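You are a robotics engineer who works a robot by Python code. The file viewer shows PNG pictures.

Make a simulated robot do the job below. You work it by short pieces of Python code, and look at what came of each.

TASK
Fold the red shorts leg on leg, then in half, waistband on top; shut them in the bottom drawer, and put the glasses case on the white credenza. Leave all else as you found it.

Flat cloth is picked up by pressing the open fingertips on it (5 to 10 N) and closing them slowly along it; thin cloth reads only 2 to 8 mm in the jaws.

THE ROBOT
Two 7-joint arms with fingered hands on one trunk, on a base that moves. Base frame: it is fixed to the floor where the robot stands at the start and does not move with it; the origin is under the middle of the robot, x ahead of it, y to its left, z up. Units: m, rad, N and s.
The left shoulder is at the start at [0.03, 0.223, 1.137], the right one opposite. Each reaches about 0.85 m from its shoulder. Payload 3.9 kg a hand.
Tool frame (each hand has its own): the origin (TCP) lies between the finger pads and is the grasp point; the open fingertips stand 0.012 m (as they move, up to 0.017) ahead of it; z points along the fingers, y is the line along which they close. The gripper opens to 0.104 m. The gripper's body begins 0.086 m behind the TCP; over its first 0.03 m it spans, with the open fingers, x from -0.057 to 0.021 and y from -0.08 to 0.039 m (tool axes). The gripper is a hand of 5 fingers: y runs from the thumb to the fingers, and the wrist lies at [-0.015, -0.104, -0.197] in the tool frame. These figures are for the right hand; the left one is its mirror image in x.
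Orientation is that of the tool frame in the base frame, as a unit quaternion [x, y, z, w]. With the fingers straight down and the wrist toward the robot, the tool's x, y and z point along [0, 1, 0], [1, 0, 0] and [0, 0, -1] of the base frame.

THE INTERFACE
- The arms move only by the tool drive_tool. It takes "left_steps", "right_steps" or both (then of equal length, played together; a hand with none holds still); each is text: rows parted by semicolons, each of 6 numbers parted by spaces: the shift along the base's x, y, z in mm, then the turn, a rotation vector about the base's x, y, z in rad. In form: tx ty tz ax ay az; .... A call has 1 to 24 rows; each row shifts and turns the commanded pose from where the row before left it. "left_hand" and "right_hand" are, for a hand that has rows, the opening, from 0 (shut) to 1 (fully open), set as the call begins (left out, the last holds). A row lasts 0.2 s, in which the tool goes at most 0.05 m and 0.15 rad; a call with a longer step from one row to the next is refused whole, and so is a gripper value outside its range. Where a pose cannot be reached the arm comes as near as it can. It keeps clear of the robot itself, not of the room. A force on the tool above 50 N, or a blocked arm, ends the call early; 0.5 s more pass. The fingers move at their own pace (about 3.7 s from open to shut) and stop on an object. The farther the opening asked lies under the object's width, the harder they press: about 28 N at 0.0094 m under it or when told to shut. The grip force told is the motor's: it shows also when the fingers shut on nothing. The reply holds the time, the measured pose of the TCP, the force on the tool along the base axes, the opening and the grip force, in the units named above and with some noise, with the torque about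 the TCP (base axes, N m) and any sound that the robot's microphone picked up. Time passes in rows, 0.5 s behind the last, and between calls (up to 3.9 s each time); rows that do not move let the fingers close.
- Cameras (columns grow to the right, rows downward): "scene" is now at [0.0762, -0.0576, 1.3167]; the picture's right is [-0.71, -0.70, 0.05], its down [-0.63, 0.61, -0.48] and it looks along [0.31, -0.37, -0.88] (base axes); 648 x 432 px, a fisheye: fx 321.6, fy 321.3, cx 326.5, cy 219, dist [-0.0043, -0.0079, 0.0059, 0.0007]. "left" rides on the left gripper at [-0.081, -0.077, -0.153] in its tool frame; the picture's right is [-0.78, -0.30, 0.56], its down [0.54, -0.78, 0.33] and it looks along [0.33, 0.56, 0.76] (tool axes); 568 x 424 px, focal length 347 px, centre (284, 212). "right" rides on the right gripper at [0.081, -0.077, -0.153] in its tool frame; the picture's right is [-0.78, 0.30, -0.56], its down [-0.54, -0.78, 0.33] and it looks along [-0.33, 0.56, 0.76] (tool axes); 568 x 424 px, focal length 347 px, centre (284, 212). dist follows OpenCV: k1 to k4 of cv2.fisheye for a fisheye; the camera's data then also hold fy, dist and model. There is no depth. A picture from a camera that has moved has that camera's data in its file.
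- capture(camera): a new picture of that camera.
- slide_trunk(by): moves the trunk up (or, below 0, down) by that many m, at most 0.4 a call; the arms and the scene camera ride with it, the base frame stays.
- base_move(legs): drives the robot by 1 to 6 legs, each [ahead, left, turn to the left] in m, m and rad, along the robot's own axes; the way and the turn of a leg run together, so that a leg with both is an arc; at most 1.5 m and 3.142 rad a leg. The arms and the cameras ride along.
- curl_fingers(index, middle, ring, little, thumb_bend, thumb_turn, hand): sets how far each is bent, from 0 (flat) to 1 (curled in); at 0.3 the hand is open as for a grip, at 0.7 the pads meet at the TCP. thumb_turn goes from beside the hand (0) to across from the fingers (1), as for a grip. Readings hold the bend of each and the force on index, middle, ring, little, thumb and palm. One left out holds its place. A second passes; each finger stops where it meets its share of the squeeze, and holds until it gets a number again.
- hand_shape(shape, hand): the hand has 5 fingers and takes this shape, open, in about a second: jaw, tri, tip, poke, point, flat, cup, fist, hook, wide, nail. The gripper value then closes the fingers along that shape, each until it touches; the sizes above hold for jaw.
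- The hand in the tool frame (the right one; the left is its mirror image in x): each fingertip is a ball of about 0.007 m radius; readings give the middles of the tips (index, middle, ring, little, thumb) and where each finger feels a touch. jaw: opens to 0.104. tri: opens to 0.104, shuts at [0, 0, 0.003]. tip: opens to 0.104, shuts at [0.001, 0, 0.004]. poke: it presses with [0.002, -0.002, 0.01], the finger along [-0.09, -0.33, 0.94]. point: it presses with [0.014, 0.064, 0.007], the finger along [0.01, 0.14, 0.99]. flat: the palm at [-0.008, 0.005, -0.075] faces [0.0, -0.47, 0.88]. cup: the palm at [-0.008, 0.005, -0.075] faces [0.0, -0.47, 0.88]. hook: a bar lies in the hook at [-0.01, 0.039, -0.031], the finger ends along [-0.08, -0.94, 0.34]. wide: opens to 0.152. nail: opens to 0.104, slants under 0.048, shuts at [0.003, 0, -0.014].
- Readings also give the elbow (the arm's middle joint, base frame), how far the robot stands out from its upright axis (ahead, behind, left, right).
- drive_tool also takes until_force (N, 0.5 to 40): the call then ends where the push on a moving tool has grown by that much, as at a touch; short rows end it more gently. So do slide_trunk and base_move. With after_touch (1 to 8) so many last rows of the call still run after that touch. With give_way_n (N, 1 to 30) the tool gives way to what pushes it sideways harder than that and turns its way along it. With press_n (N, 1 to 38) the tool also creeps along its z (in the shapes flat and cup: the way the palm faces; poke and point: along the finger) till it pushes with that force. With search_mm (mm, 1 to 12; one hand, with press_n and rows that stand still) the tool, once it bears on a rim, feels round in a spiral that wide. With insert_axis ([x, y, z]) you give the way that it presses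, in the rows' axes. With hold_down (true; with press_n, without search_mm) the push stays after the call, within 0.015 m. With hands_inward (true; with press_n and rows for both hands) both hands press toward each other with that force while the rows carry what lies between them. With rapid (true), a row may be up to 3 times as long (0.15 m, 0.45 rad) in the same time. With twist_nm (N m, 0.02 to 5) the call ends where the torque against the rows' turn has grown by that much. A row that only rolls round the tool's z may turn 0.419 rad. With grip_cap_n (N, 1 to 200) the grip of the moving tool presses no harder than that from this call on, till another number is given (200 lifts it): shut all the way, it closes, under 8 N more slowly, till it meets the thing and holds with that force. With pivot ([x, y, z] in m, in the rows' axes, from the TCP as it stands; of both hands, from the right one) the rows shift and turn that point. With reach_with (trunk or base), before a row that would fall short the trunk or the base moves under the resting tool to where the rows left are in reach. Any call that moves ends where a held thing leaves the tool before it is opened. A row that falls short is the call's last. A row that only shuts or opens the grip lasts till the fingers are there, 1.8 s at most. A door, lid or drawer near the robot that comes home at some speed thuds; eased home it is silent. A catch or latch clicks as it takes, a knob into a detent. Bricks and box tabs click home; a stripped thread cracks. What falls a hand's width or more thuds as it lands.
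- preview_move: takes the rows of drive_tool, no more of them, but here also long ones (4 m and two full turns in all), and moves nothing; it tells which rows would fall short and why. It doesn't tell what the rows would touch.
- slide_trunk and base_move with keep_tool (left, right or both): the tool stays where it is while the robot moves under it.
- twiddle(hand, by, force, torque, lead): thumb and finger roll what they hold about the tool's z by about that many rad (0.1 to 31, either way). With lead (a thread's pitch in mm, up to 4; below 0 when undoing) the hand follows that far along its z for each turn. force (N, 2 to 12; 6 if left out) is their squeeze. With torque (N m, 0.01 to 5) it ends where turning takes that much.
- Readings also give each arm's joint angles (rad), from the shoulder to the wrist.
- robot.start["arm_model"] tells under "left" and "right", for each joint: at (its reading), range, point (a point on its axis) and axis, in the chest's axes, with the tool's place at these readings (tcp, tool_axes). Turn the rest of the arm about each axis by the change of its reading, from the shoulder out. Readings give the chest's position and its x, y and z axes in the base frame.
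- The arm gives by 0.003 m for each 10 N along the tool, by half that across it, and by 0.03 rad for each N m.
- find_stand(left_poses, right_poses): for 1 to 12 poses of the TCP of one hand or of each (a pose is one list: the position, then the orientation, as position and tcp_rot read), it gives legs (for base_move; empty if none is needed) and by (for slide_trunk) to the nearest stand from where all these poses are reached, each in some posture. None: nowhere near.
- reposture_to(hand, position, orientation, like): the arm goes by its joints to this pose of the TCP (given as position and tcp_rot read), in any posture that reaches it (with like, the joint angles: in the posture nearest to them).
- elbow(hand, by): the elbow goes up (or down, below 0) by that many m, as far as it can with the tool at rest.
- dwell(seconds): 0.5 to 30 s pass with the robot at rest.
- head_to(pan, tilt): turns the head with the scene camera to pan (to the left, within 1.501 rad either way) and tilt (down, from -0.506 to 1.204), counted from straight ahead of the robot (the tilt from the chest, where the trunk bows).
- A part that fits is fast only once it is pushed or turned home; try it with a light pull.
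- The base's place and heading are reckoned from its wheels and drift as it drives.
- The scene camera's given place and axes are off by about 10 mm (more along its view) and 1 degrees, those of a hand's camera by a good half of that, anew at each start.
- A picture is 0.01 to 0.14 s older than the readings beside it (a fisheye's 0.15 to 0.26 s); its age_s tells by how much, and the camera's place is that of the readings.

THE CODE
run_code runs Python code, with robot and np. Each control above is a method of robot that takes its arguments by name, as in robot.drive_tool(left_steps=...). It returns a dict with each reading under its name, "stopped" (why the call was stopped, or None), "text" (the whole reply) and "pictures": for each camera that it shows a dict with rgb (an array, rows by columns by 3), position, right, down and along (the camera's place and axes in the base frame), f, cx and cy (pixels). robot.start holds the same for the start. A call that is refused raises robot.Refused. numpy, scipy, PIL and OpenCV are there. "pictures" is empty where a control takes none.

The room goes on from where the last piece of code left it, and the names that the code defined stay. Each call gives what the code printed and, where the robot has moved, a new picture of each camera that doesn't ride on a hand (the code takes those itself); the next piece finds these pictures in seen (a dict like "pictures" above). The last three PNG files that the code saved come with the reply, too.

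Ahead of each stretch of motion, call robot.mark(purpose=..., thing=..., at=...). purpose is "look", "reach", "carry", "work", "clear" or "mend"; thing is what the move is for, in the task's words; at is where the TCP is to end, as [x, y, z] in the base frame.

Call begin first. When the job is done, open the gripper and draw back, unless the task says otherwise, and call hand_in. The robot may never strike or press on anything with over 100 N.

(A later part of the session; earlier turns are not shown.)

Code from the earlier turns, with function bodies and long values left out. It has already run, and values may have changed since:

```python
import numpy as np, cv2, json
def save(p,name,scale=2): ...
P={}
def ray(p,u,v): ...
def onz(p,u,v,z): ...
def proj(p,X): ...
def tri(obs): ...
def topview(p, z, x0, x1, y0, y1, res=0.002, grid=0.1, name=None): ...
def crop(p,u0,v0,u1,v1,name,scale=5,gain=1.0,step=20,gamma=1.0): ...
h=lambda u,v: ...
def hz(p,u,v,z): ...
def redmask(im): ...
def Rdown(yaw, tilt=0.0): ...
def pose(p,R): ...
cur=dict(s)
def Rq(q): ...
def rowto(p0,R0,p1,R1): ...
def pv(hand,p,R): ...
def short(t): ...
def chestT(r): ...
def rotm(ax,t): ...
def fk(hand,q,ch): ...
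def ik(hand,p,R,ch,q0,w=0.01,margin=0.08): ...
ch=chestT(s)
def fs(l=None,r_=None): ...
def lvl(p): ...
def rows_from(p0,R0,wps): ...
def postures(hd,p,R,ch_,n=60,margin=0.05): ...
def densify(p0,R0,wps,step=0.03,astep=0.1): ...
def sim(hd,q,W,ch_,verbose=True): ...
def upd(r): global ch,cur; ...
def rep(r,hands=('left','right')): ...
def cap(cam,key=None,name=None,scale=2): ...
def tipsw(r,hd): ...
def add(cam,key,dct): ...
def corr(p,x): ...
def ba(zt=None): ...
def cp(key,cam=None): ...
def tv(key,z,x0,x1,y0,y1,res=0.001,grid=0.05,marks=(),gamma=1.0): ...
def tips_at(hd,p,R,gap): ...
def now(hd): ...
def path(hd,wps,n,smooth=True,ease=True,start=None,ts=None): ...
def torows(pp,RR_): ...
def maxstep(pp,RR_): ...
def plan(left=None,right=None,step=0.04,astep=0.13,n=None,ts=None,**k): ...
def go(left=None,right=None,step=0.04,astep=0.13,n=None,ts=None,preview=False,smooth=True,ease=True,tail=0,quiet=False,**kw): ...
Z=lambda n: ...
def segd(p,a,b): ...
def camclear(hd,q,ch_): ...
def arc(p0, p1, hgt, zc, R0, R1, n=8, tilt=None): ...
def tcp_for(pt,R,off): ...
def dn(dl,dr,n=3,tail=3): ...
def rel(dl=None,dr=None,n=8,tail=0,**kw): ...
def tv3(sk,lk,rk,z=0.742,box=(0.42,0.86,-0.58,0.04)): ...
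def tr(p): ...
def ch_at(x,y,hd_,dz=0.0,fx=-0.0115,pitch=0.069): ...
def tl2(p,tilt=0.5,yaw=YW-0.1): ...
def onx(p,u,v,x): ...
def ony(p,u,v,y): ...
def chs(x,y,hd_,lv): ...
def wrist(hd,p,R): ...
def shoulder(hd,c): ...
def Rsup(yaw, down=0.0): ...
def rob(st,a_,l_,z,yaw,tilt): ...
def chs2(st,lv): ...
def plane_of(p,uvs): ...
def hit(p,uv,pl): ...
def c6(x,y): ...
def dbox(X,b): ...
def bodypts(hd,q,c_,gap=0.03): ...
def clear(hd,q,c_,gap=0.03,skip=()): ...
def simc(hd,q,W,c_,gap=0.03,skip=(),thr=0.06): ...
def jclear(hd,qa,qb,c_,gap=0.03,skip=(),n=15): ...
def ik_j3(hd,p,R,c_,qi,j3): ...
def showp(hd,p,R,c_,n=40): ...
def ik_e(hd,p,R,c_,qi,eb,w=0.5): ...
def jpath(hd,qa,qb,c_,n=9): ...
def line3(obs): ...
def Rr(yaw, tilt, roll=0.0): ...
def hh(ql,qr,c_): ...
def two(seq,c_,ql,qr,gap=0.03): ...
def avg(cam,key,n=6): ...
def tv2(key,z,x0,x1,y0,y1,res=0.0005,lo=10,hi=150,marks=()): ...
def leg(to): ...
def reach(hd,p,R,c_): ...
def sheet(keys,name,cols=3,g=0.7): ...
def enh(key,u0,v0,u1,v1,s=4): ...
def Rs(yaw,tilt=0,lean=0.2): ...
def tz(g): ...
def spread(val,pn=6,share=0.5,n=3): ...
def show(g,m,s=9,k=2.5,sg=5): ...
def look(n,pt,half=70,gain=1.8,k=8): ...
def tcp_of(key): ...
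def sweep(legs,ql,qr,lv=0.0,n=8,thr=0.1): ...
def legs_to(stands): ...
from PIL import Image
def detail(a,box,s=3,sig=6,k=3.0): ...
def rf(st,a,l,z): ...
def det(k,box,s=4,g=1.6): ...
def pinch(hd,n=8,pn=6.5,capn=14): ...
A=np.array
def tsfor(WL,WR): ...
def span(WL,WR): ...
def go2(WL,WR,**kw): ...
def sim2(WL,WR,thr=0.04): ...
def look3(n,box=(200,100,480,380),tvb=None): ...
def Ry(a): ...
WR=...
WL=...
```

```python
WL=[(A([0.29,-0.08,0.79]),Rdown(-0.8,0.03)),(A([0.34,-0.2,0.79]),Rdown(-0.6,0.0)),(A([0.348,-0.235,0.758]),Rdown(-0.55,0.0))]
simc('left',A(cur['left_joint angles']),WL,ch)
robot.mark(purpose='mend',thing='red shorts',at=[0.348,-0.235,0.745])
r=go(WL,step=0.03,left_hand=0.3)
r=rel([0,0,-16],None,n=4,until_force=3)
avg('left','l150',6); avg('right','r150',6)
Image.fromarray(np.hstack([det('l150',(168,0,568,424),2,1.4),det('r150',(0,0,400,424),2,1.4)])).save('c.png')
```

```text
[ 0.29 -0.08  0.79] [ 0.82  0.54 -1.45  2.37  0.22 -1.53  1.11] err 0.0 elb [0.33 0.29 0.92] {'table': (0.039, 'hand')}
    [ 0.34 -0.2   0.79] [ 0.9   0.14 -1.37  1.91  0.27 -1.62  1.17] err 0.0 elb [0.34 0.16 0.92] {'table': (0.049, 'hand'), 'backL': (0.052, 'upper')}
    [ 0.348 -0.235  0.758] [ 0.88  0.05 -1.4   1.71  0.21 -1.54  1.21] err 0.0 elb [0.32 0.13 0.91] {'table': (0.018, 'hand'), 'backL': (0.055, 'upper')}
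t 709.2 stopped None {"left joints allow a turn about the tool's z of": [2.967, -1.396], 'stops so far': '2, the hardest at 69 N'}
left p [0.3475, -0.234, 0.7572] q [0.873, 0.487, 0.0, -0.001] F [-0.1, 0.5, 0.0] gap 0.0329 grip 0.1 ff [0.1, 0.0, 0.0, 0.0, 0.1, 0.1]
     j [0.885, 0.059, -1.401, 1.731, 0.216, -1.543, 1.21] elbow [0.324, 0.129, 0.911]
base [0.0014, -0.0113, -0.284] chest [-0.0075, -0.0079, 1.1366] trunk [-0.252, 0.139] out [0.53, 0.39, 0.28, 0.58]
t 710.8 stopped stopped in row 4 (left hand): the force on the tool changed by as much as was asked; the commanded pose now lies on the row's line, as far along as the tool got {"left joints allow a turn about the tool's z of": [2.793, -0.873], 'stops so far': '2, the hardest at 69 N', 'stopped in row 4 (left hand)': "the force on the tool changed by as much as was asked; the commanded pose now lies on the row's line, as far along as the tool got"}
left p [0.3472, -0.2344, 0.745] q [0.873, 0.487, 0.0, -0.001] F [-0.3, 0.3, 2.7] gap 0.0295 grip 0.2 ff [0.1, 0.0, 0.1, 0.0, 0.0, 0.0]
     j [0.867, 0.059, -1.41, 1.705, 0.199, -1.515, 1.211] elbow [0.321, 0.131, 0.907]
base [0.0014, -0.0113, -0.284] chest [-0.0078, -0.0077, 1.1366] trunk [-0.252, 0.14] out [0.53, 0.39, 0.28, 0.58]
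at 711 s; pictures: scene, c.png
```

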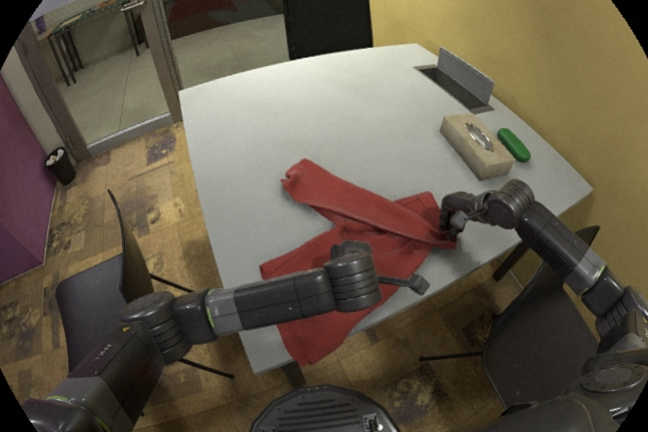

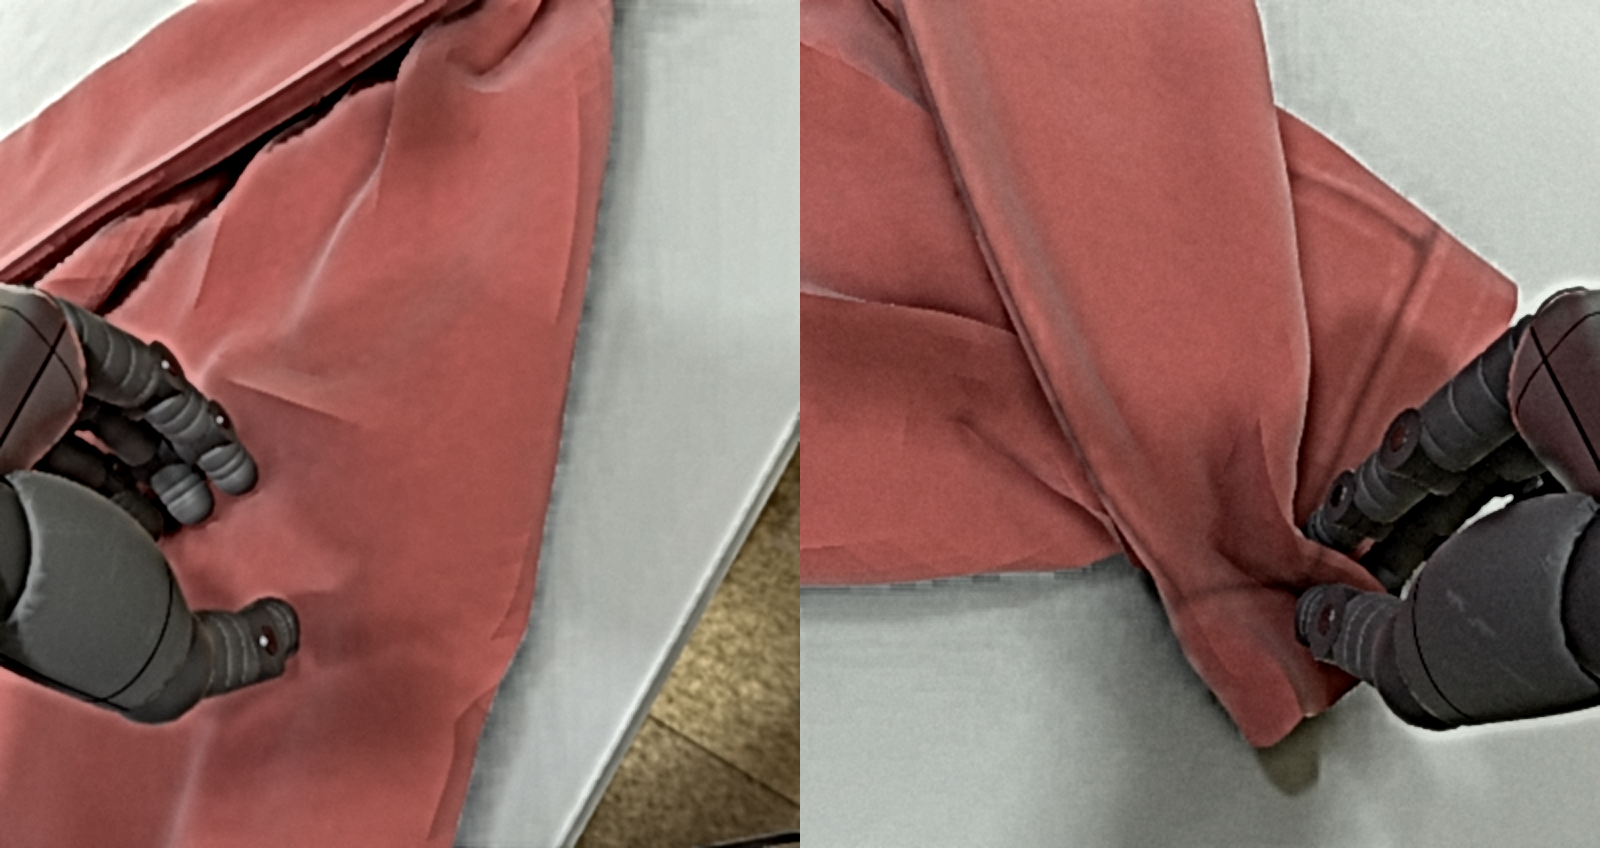

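```python
r=rel([0,0,0],None,n=2,press_n=6.5)
r=pinch('left',n=6,pn=6.5)
WL=[(A([0.35,-0.235,0.78]),Rdown(-0.55,-0.05)),(A([0.362,-0.235,0.825]),Rdown(-0.55,-0.25))]
WR=[(A([0.365,-0.478,0.775]),Rdown(-0.1,-0.1)),(A([0.378,-0.474,0.81]),Rdown(-0.1,-0.2))]
r=go2(WL,WR,step=0.015)
look3(151,(220,140,480,380))
```

```text
t 711.5 stopped None {'left_mean force': [-0.52, 0.55, 3.26], 'right_mean force': [0.51, 1.19, 0.61], "left joints allow a turn about the tool's z of": [2.793, -0.873], 'stops so far': '2, the hardest at 69 N'}
left p [0.3473, -0.2345, 0.744] q [0.873, 0.487, 0.0, -0.001] F [-0.5, 0.6, 5.1] gap 0.0329 grip 0.2 ff [0.0, 0.1, 0.1, 0.0, 0.0, 0.0]
     j [0.866, 0.059, -1.412, 1.703, 0.197, -1.511, 1.211] elbow [0.32, 0.131, 0.906]
base [0.0014, -0.0113, -0.284] chest [-0.0079, -0.0076, 1.1366] trunk [-0.252, 0.14] out [0.53, 0.39, 0.28, 0.58]
t 714.5 stopped None {'left_mean force': [-0.65, 0.34, 5.86], 'right_mean force': [0.51, 1.16, 0.46], "left joints allow a turn about the tool's z of": [2.793, -0.873], 'stops so far': '2, the hardest at 69 N'}
left p [0.347, -0.2352, 0.7446] q [0.873, 0.487, 0.0, 0.0] F [-0.2, -0.7, 5.8] gap 0.0 grip 13.9 ff [0.0, 0.1, 0.1, 0.0, 0.1, 0.0]
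     j [0.864, 0.059, -1.41, 1.703, 0.195, -1.51, 1.211] elbow [0.32, 0.13, 0.906]
base [0.0014, -0.0114, -0.284] chest [-0.0081, -0.0077, 1.1366] trunk [-0.252, 0.14] out [0.53, 0.39, 0.28, 0.58]
span 0.24 0.247 0.24
t 716.6 stopped None {"left joints allow a turn about the tool's z of": [2.443, -1.222], "right joints allow a turn about the tool's z of": [3.142, -2.094], 'stops so far': '2, the hardest at 69 N'}
left p [0.3626, -0.2347, 0.8212] q [0.866, 0.484, -0.064, -0.11] F [0.0, 0.3, -0.7] gap 0.0 grip 13.4 ff [0.1, 0.0, 0.1, 0.0, 0.0, 0.0]
     j [1.002, -0.028, -1.18, 1.623, 0.546, -1.738, 1.037] elbow [0.342, 0.096, 0.945]
right p [0.3785, -0.4736, 0.8098] q [0.739, 0.666, -0.068, -0.076] F [0.3, 1.3, -0.7] gap 0.0 grip 14.0 ff [0.0, 0.0, 0.1, 0.1, 0.0, 0.1]
     j [0.703, 0.972, -0.627, 1.728, 0.983, -1.307, 0.305] elbow [0.016, -0.52, 0.987]
base [0.0014, -0.0113, -0.284] chest [-0.0067, -0.0083, 1.1365] trunk [-0.252, 0.14] out [0.56, 0.39, 0.28, 0.57]
at 717 s; pictures: scene, a.png, c.png
```

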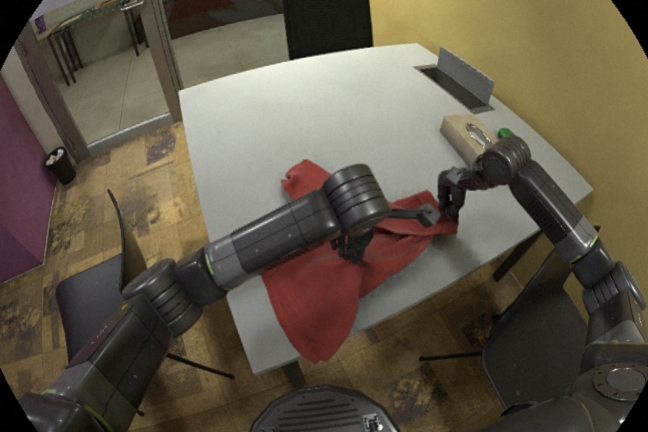

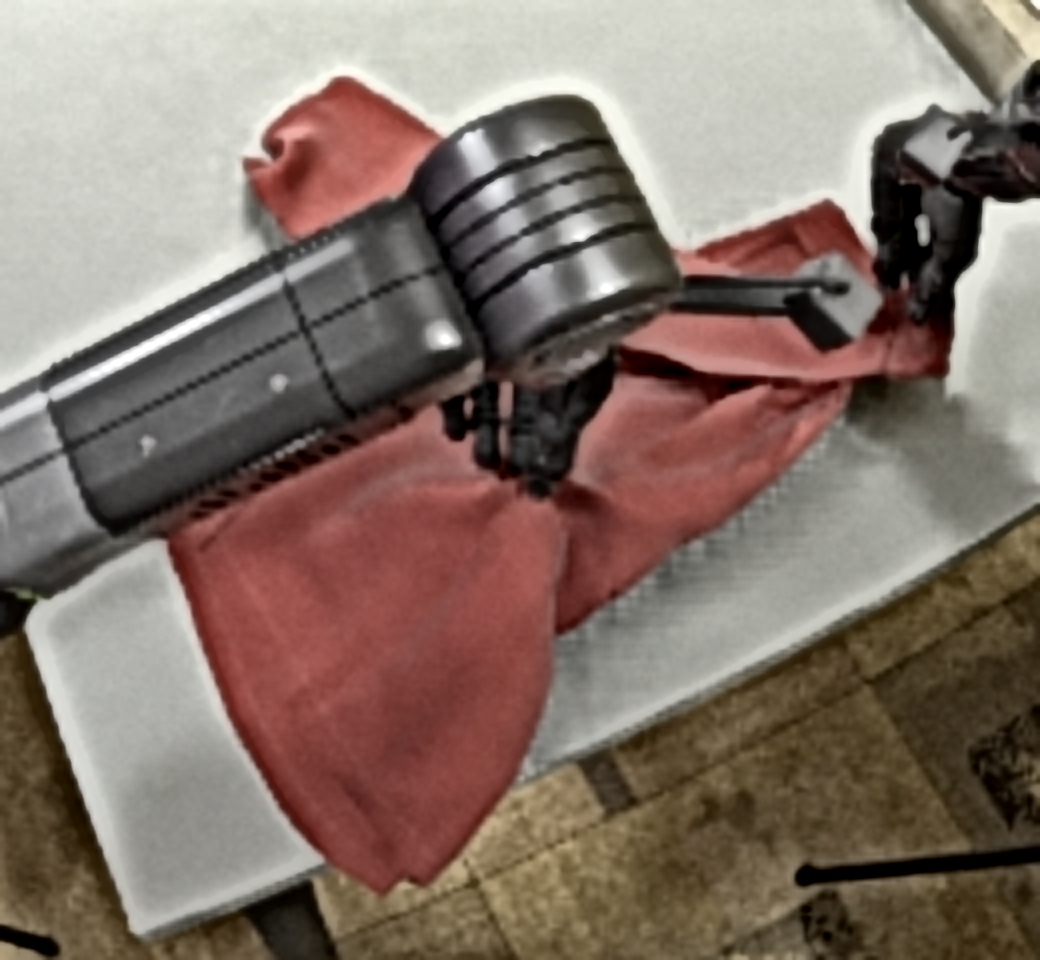

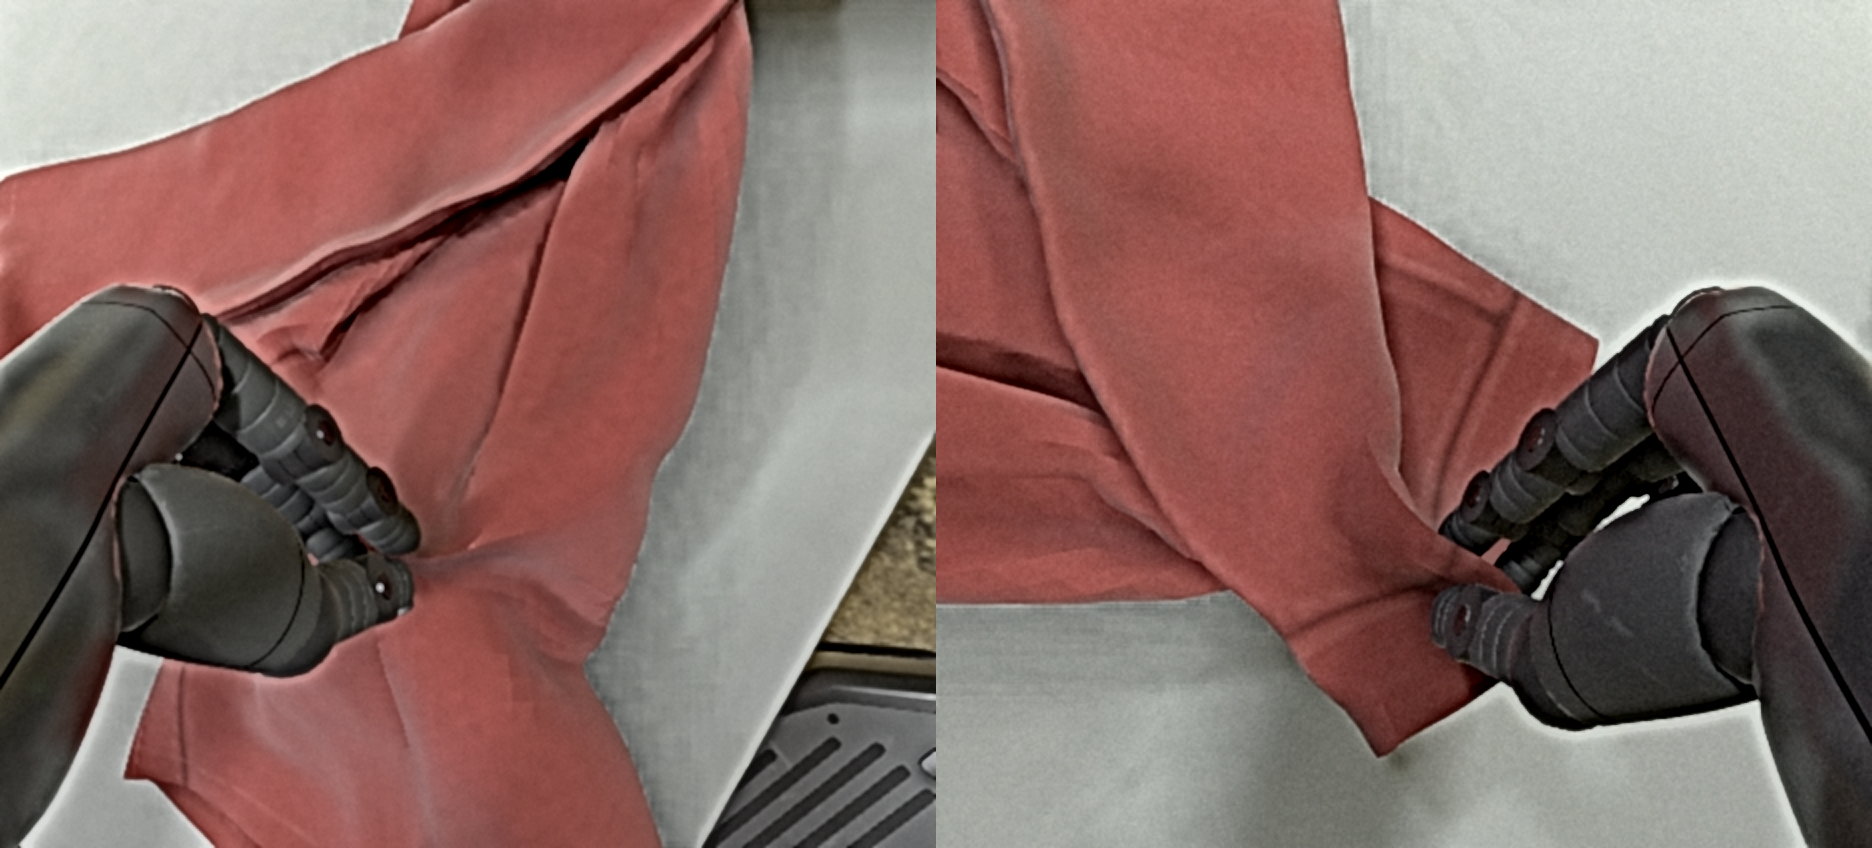

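```python
import inspect
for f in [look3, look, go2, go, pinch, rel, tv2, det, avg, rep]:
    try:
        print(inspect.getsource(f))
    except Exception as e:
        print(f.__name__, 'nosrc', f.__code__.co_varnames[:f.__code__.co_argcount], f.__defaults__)
print(cur)
look3(152,(120,60,560,400))
```

```text
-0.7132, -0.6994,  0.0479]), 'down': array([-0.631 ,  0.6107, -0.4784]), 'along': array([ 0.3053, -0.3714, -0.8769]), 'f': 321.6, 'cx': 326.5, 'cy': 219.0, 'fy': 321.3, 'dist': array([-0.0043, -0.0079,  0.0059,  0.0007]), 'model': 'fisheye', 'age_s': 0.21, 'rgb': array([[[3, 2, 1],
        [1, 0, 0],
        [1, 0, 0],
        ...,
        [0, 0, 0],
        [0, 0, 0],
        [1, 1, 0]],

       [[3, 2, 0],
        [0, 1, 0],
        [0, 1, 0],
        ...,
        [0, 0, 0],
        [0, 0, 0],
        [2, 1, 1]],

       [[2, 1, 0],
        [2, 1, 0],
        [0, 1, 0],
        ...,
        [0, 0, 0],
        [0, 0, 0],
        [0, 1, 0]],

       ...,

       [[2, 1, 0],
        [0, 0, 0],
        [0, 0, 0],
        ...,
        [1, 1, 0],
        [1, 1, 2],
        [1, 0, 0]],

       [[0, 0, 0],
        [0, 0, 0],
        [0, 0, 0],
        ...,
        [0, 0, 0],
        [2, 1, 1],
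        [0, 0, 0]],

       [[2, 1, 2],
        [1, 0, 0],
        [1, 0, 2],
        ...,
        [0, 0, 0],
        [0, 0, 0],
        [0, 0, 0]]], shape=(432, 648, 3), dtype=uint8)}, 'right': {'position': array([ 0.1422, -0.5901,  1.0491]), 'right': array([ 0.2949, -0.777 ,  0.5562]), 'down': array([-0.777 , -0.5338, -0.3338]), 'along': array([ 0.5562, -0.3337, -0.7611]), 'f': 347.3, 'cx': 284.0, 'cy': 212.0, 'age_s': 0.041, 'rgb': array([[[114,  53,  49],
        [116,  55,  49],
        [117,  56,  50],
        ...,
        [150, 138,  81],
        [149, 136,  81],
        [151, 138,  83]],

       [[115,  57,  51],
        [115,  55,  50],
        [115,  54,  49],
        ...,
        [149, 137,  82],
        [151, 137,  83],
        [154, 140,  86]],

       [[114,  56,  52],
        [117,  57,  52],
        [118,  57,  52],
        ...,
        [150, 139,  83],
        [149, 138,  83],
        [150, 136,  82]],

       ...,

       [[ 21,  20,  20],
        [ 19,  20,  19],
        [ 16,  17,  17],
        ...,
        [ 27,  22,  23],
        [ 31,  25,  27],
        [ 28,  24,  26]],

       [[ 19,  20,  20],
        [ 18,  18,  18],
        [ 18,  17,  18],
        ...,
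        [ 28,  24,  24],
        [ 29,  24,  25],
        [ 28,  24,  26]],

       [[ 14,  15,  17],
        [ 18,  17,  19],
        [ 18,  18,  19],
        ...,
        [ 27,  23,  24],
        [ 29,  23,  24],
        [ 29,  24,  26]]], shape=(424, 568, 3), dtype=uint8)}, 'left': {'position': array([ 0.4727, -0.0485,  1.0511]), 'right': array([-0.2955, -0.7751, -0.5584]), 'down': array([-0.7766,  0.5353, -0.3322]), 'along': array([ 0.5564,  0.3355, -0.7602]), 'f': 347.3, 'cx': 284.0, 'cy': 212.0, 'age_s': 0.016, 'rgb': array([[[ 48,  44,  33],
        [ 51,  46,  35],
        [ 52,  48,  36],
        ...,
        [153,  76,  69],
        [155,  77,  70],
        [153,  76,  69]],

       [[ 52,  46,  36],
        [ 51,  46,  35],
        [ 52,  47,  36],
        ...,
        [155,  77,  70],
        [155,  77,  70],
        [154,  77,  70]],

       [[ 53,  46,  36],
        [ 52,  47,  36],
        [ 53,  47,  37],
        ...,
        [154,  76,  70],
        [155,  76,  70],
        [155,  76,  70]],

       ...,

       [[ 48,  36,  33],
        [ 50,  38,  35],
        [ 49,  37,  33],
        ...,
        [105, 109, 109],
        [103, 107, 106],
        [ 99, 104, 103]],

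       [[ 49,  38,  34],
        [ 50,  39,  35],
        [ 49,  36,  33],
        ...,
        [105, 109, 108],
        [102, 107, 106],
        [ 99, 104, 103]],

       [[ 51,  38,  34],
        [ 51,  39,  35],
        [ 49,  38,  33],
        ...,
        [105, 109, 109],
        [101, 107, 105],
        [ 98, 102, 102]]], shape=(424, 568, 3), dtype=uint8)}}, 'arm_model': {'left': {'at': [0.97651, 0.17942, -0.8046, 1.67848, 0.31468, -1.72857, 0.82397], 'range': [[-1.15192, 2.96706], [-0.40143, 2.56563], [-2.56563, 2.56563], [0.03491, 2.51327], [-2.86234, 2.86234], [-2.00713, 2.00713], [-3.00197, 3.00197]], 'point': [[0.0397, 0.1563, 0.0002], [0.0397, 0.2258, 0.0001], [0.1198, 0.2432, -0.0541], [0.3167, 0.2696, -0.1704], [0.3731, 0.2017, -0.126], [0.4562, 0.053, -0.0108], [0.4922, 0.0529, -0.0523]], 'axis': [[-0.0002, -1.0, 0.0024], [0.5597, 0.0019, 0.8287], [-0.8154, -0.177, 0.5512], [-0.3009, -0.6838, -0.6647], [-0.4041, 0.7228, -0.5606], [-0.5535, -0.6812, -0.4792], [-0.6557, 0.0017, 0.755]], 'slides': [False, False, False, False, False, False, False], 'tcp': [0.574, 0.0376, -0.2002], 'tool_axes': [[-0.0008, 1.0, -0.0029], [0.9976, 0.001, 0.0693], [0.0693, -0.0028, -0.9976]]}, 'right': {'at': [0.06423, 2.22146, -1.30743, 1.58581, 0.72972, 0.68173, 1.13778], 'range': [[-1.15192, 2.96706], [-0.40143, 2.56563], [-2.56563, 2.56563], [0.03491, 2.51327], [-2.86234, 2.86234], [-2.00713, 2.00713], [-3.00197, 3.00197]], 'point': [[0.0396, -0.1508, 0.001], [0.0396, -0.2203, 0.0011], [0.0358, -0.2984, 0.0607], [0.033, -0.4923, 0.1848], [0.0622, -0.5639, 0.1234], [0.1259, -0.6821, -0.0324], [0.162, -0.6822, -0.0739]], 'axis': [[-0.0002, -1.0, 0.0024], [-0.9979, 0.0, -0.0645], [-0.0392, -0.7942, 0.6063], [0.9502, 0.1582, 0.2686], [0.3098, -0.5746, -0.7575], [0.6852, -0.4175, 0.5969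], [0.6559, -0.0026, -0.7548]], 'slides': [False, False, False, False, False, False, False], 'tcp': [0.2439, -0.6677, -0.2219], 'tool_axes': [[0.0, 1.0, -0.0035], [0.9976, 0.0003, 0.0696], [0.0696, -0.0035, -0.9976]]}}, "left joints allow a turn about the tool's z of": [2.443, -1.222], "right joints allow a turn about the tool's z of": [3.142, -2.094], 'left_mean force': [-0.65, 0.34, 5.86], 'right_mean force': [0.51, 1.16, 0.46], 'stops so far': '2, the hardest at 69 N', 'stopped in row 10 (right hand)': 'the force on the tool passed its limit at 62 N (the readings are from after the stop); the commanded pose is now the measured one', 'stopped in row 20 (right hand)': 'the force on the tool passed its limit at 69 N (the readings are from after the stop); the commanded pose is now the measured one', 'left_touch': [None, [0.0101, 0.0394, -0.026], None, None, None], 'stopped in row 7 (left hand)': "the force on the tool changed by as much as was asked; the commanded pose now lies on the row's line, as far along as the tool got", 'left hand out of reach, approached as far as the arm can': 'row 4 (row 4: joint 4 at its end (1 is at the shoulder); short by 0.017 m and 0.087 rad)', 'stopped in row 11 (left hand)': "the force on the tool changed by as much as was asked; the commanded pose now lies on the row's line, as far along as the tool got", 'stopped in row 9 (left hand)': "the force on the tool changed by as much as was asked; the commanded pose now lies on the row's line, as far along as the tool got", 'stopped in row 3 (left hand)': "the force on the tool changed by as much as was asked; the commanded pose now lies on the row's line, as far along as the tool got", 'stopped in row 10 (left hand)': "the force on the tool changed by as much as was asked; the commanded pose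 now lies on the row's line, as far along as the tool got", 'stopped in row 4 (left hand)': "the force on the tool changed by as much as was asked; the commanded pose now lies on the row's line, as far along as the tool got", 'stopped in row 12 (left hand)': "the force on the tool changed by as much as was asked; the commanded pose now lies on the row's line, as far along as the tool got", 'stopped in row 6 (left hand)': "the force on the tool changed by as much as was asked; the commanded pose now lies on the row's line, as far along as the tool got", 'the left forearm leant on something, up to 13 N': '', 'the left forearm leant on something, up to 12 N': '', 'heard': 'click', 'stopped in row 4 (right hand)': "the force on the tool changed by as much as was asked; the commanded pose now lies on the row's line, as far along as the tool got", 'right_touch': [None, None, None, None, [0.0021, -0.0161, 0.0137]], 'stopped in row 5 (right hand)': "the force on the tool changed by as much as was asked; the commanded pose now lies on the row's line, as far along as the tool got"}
at 717 s; pictures: a.png, c.png
```

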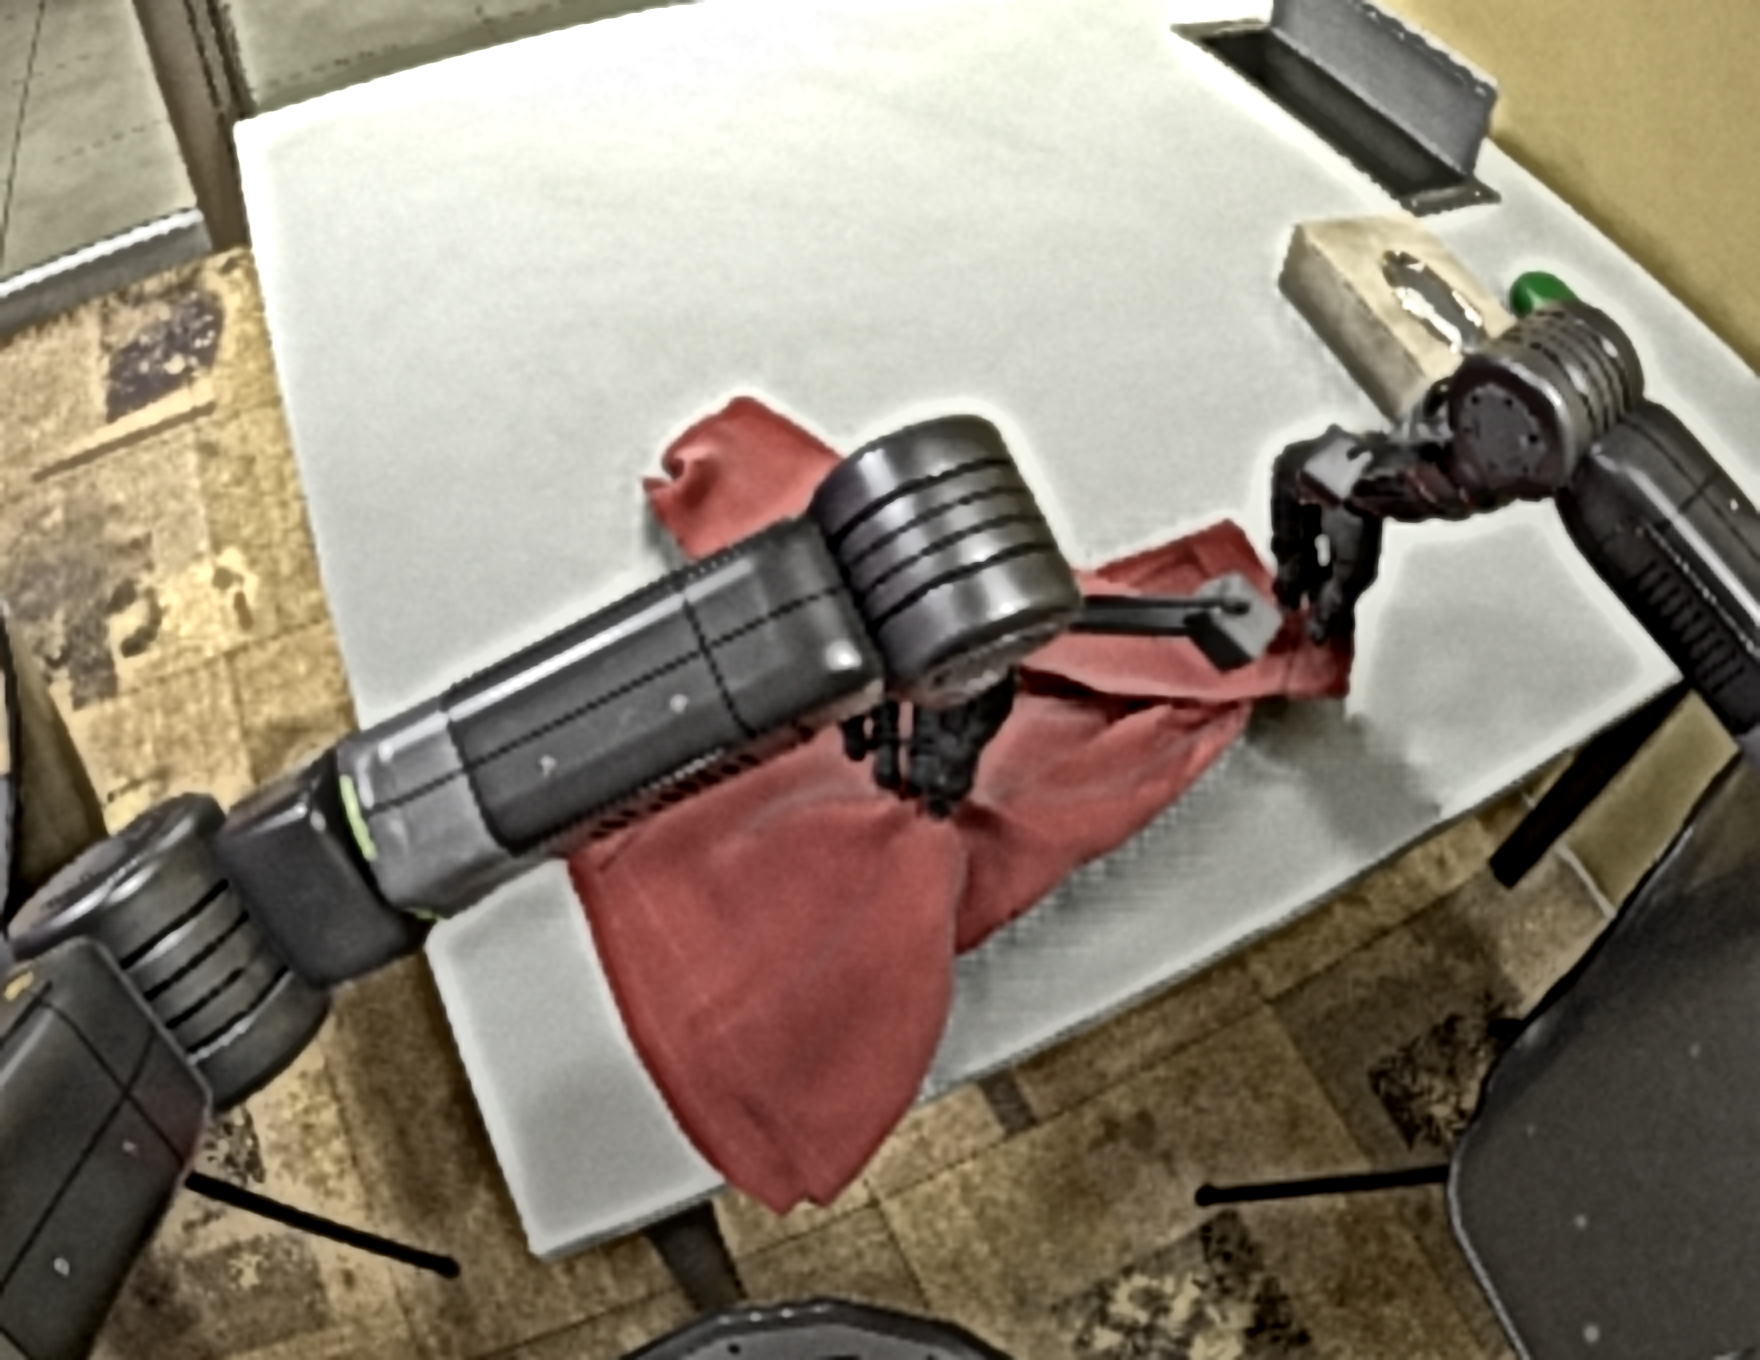

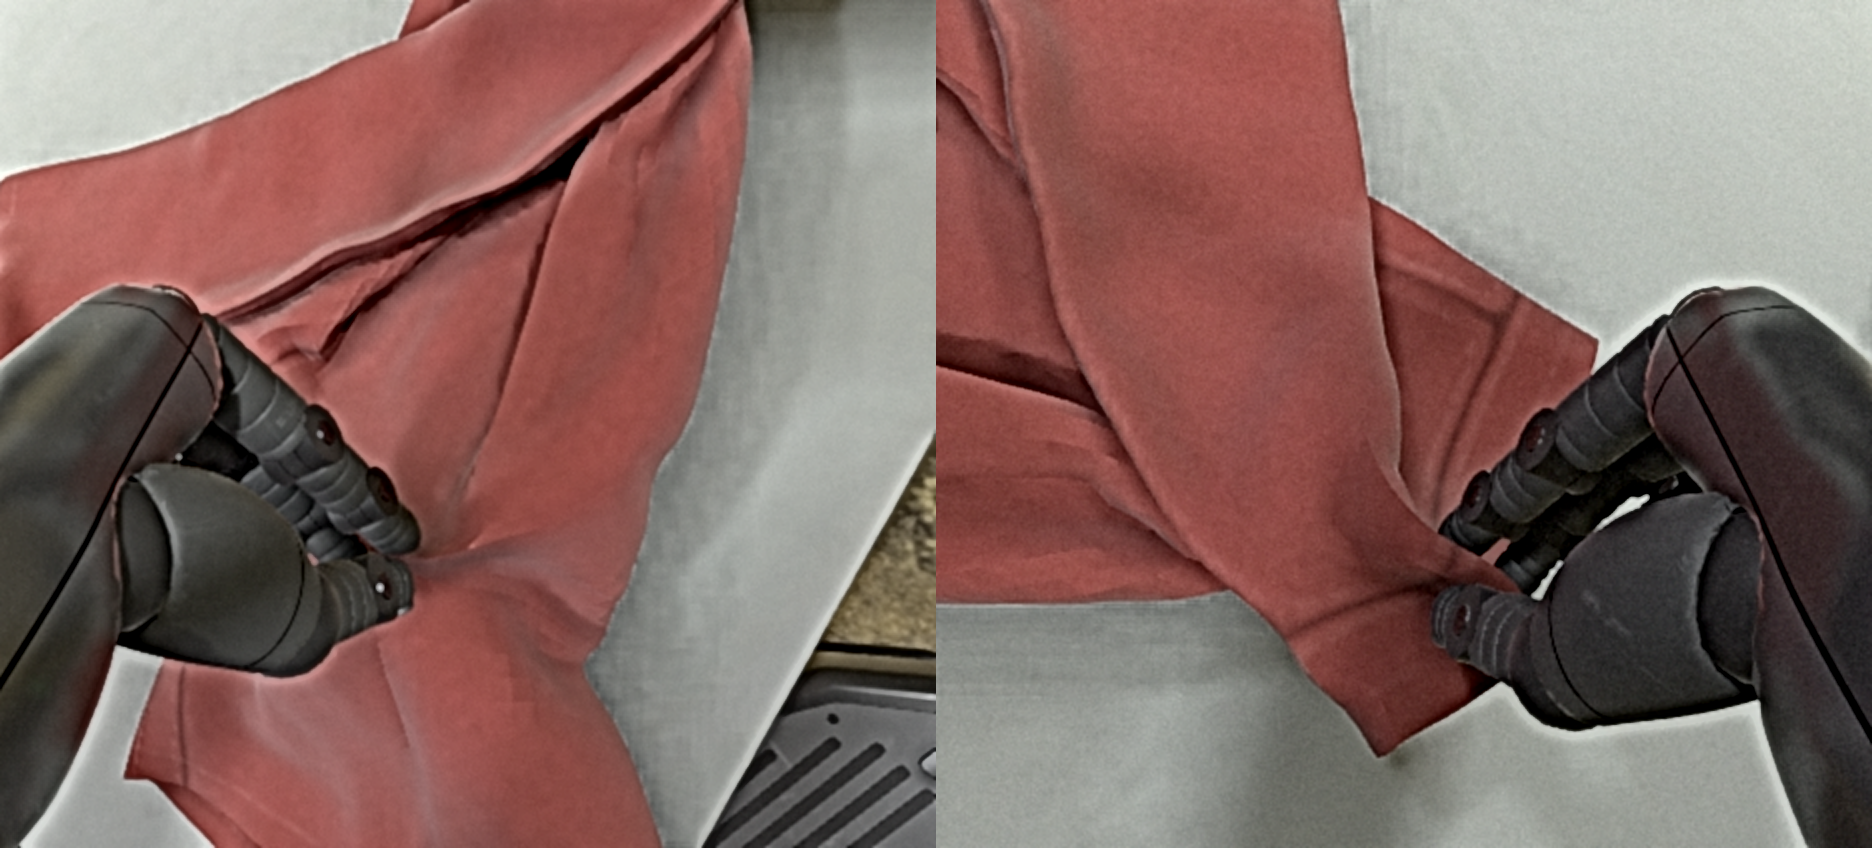

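```python
print(now('left')); print(now('right'))
print([k for k in cur.keys()][:60])
```

```text
(array([ 0.3626, -0.2347,  0.8212]), array([[ 0.5235,  0.8239, -0.2172],
       [ 0.852 , -0.5075,  0.1285],
       [-0.0044, -0.2524, -0.9676]]))
(array([ 0.3785, -0.4736,  0.8098]), array([[ 0.1037,  0.9739, -0.2017],
       [ 0.9946, -0.1014,  0.0218],
       [ 0.0007, -0.2029, -0.9792]]))
['stopped', 'text', 'time', 'left_position', 'left_tcp_rot', 'left_force', 'left_wrist_torque', 'left_finger_gap', 'left_gripper_force', 'left_shape', 'left_bend', 'left_finger forces', 'left_fingertips', 'left_joint angles', 'left_elbow', 'right_position', 'right_tcp_rot', 'right_force', 'right_wrist_torque', 'right_finger_gap', 'right_gripper_force', 'right_shape', 'right_bend', 'right_finger forces', 'right_fingertips', 'right_joint angles', 'right_elbow', 'trunk travel left (down, up)', 'robot x, y, heading', 'stands out', 'chest position', 'chest axes', 'head pan, tilt', 'pictures', 'arm_model', "left joints allow a turn about the tool's z of", "right joints allow a turn about the tool's z of", 'left_mean force', 'right_mean force', 'stops so far', 'stopped in row 10 (right hand)', 'stopped in row 20 (right hand)', 'left_touch', 'stopped in row 7 (left hand)', 'left hand out of reach, approached as far as the arm can', 'stopped in row 11 (left hand)', 'stopped in row 9 (left hand)', 'stopped in row 3 (left hand)', 'stopped in row 10 (left hand)', 'stopped in row 4 (left hand)', 'stopped in row 12 (left hand)', 'stopped in row 6 (left hand)', 'the left forearm leant on something, up to 13 N', 'the left forearm leant on something, up to 12 N', 'heard', 'stopped in row 4 (right hand)', 'right_touch', 'stopped in row 5 (right hand)']
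at 717 s; pictures: none, as the robot has not moved
```

```python
print([k for k in P.keys()][-8:])
import PIL.Image as I
for k in list(P.keys())[-3:]:
    print(k, type(P[k]))
a=tv2('s152',0.735,0.15,0.8,-0.7,0.05,res=0.0007,lo=10,hi=170)
print(type(a))
```

```text
['l150', 'r150', 'r151', 's151', 'l151', 'r152', 's152', 'l152']
r152 <class 'dict'>
s152 <class 'dict'>
l152 <class 'dict'>
<class 'numpy.ndarray'>
at 717 s; pictures: none, as the robot has not moved
```

```python
def tv3(n,z=0.735,box=(0.15,0.8,-0.7,0.05),res=0.001,name='a.png',keys=('s','l','r'),marks=()):
    ims=[tv2(k+str(n),z,*box,res=res,lo=10,hi=170,marks=marks) for k in keys]
    I.fromarray(np.hstack(ims).astype(np.uint8)).save(name)
tv3(152)
```

```text
at 717 s; pictures: none, as the robot has not moved
```

```python
import os
print(os.getcwd(), [ (f,os.path.getmtime(f)) for f in os.listdir('.') if f.endswith('.png')][-8:])
print(a.shape,a.dtype)
import cv2
ims=[tv2(k+'152',0.735,0.15,0.8,-0.7,0.05,res=0.001,lo=10,hi=170) for k in 'slr']
print([i.shape for i in ims], I)
im=np.hstack(ims).astype(np.uint8)
cv2.imwrite('t.png',im[:,:,::-1])
```

```text
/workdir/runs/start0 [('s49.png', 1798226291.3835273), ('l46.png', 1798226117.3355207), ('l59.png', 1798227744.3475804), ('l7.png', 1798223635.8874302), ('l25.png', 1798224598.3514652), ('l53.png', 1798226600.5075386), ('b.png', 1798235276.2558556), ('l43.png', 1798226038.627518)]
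(929, 1072, 3) uint8
at 717 s; pictures: none, as the robot has not moved
```

```python
import types,time
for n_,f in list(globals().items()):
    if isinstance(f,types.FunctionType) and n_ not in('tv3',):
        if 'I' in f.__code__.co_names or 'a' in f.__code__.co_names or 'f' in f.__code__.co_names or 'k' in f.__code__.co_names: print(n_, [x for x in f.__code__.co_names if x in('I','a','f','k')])
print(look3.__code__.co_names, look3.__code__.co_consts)
print(os.path.getmtime('t.png'), os.path.getmtime('a.png'), os.path.getmtime('c.png'))
```

```text
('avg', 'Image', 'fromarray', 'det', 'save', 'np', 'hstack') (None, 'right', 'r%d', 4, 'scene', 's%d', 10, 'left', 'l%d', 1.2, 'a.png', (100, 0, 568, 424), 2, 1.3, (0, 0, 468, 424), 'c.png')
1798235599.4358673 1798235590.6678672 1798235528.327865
at 717 s; pictures: none, as the robot has not moved
```

View /workdir/runs/start0/t.png

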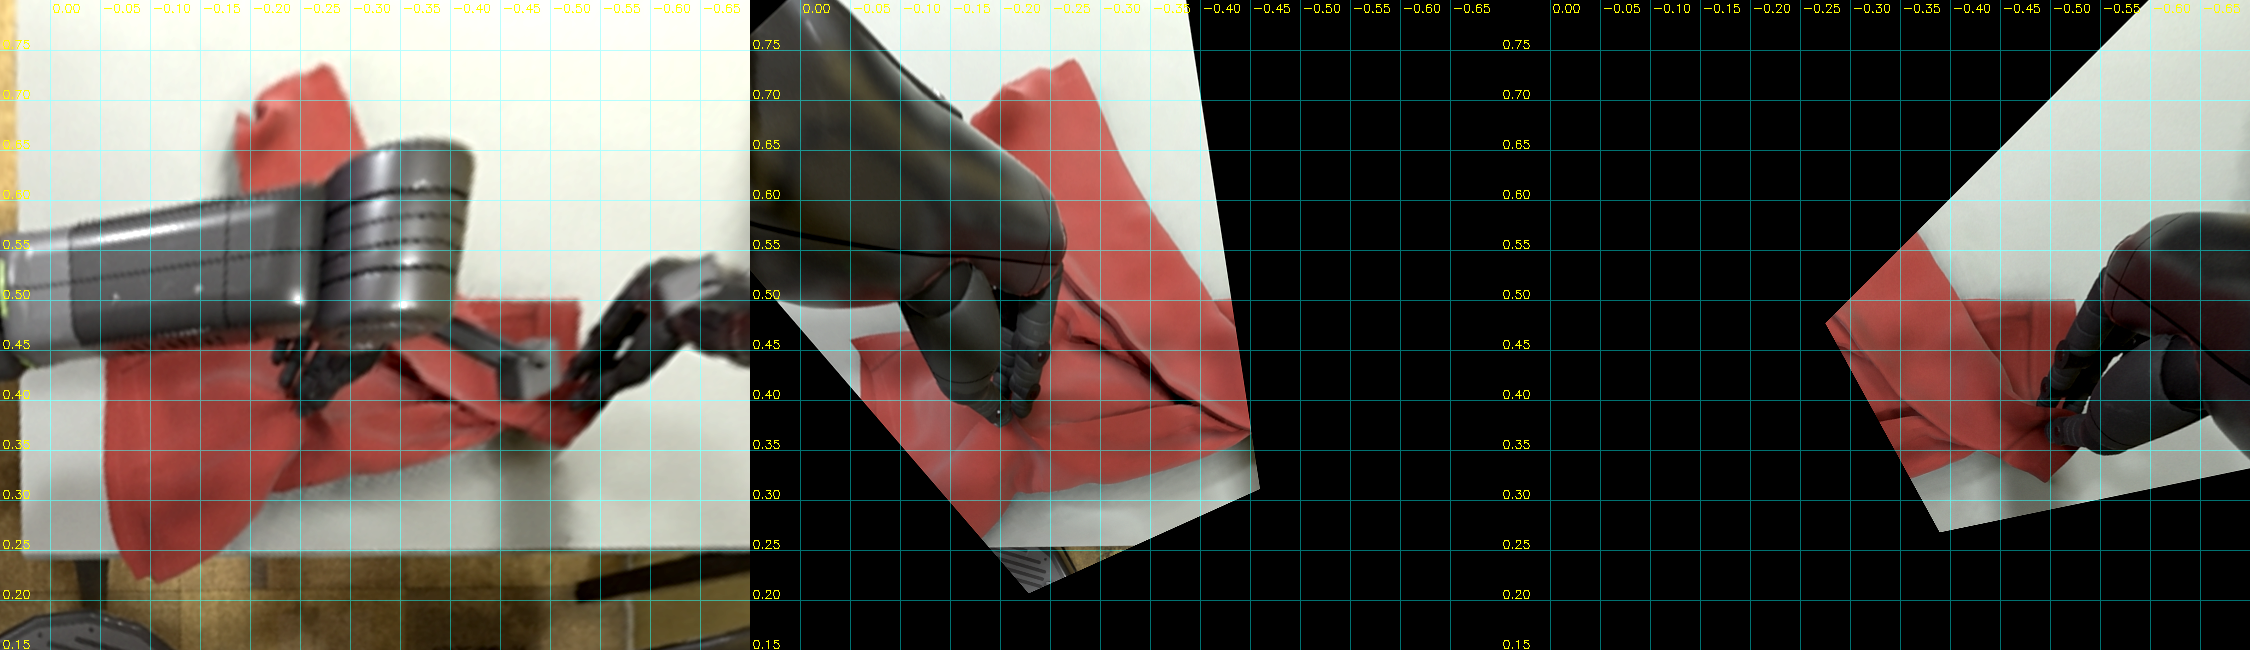

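```python
print(tri([(cp('s152'),359.25,298.75),(cp('l152'),393.5,330)]))
print(tri([(cp('s152'),120+1243/4,60+712/4),(cp('r152'),(1228-936)/2,593/2)]))
WL=[(A([0.378,-0.236,0.785]),Rdown(-0.55,-0.25)),(A([0.368,-0.236,0.758]),Rdown(-0.55,-0.25)),(A([0.345,-0.235,0.750]),Rdown(-0.55,-0.25))]
WR=[(A([0.385,-0.478,0.785]),Rdown(-0.1,-0.2)),(A([0.372,-0.482,0.762]),Rdown(-0.1,-0.2)),(A([0.355,-0.485,0.755]),Rdown(-0.1,-0.2))]
print(sim2(WL,WR))
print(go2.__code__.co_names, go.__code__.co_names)
```

```text
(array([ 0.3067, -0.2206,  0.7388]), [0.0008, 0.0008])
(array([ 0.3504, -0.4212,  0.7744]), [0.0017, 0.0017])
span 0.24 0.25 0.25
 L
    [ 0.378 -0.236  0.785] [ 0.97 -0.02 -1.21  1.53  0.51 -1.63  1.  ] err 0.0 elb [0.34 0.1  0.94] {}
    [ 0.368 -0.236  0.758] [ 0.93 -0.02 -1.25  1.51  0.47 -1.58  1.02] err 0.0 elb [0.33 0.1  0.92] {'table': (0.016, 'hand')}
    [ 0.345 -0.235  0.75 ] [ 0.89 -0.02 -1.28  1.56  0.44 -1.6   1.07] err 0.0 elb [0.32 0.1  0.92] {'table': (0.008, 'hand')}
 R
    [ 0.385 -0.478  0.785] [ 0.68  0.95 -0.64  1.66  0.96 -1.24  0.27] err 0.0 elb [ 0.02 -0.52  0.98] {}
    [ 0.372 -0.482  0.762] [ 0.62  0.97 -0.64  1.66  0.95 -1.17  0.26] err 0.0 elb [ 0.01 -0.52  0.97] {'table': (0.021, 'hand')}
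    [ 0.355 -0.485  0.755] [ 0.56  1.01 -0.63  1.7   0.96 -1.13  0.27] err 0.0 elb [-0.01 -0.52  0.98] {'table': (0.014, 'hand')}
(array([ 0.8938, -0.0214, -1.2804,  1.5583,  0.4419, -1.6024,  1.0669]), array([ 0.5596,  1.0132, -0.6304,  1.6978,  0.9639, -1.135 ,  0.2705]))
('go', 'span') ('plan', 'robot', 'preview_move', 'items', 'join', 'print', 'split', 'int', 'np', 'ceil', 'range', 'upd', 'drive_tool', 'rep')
at 717 s; pictures: none, as the robot has not moved
```

```python
WL=[(A([0.383,-0.236,0.785]),Rdown(-0.55,-0.25)),(A([0.378,-0.236,0.757]),Rdown(-0.55,-0.28)),(A([0.345,-0.235,0.750]),Rdown(-0.55,-0.3))]
WR=[(A([0.380,-0.478,0.785]),Rdown(-0.1,-0.2)),(A([0.372,-0.482,0.762]),Rdown(-0.1,-0.2)),(A([0.355,-0.485,0.754]),Rdown(-0.1,-0.2))]
robot.mark(purpose='work',thing='red shorts',at=[0.345,-0.235,0.750])
r=go2(WL,WR,step=0.012)
look3(153,(200,140,500,400))
```

```text
span 0.24 0.25 0.25
t 719.9 stopped None {"left joints allow a turn about the tool's z of": [2.094, -1.047], "right joints allow a turn about the tool's z of": [2.967, -2.269], 'stops so far': '2, the hardest at 69 N'}
left p [0.3448, -0.2349, 0.7504] q [0.862, 0.483, -0.071, -0.132] F [0.7, 0.1, 0.1] gap 0.0 grip 14.1 ff [0.1, 0.1, 0.0, 0.1, 0.0, 0.1]
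     j [0.935, -0.024, -1.295, 1.525, 0.525, -1.606, 1.072] elbow [0.328, 0.1, 0.926]
right p [0.355, -0.4858, 0.7544] q [0.737, 0.669, -0.066, -0.072] F [0.9, 1.4, 0.2] gap 0.0 grip 14.3 ff [0.1, 0.1, 0.0, 0.1, 0.0, 0.1]
     j [0.557, 1.011, -0.625, 1.702, 0.958, -1.138, 0.269] elbow [-0.012, -0.519, 0.979]
base [0.0015, -0.0113, -0.284] chest [-0.0071, -0.0081, 1.1367] trunk [-0.252, 0.14] out [0.54, 0.39, 0.28, 0.57]
at 720 s; pictures: scene, a.png, c.png
```

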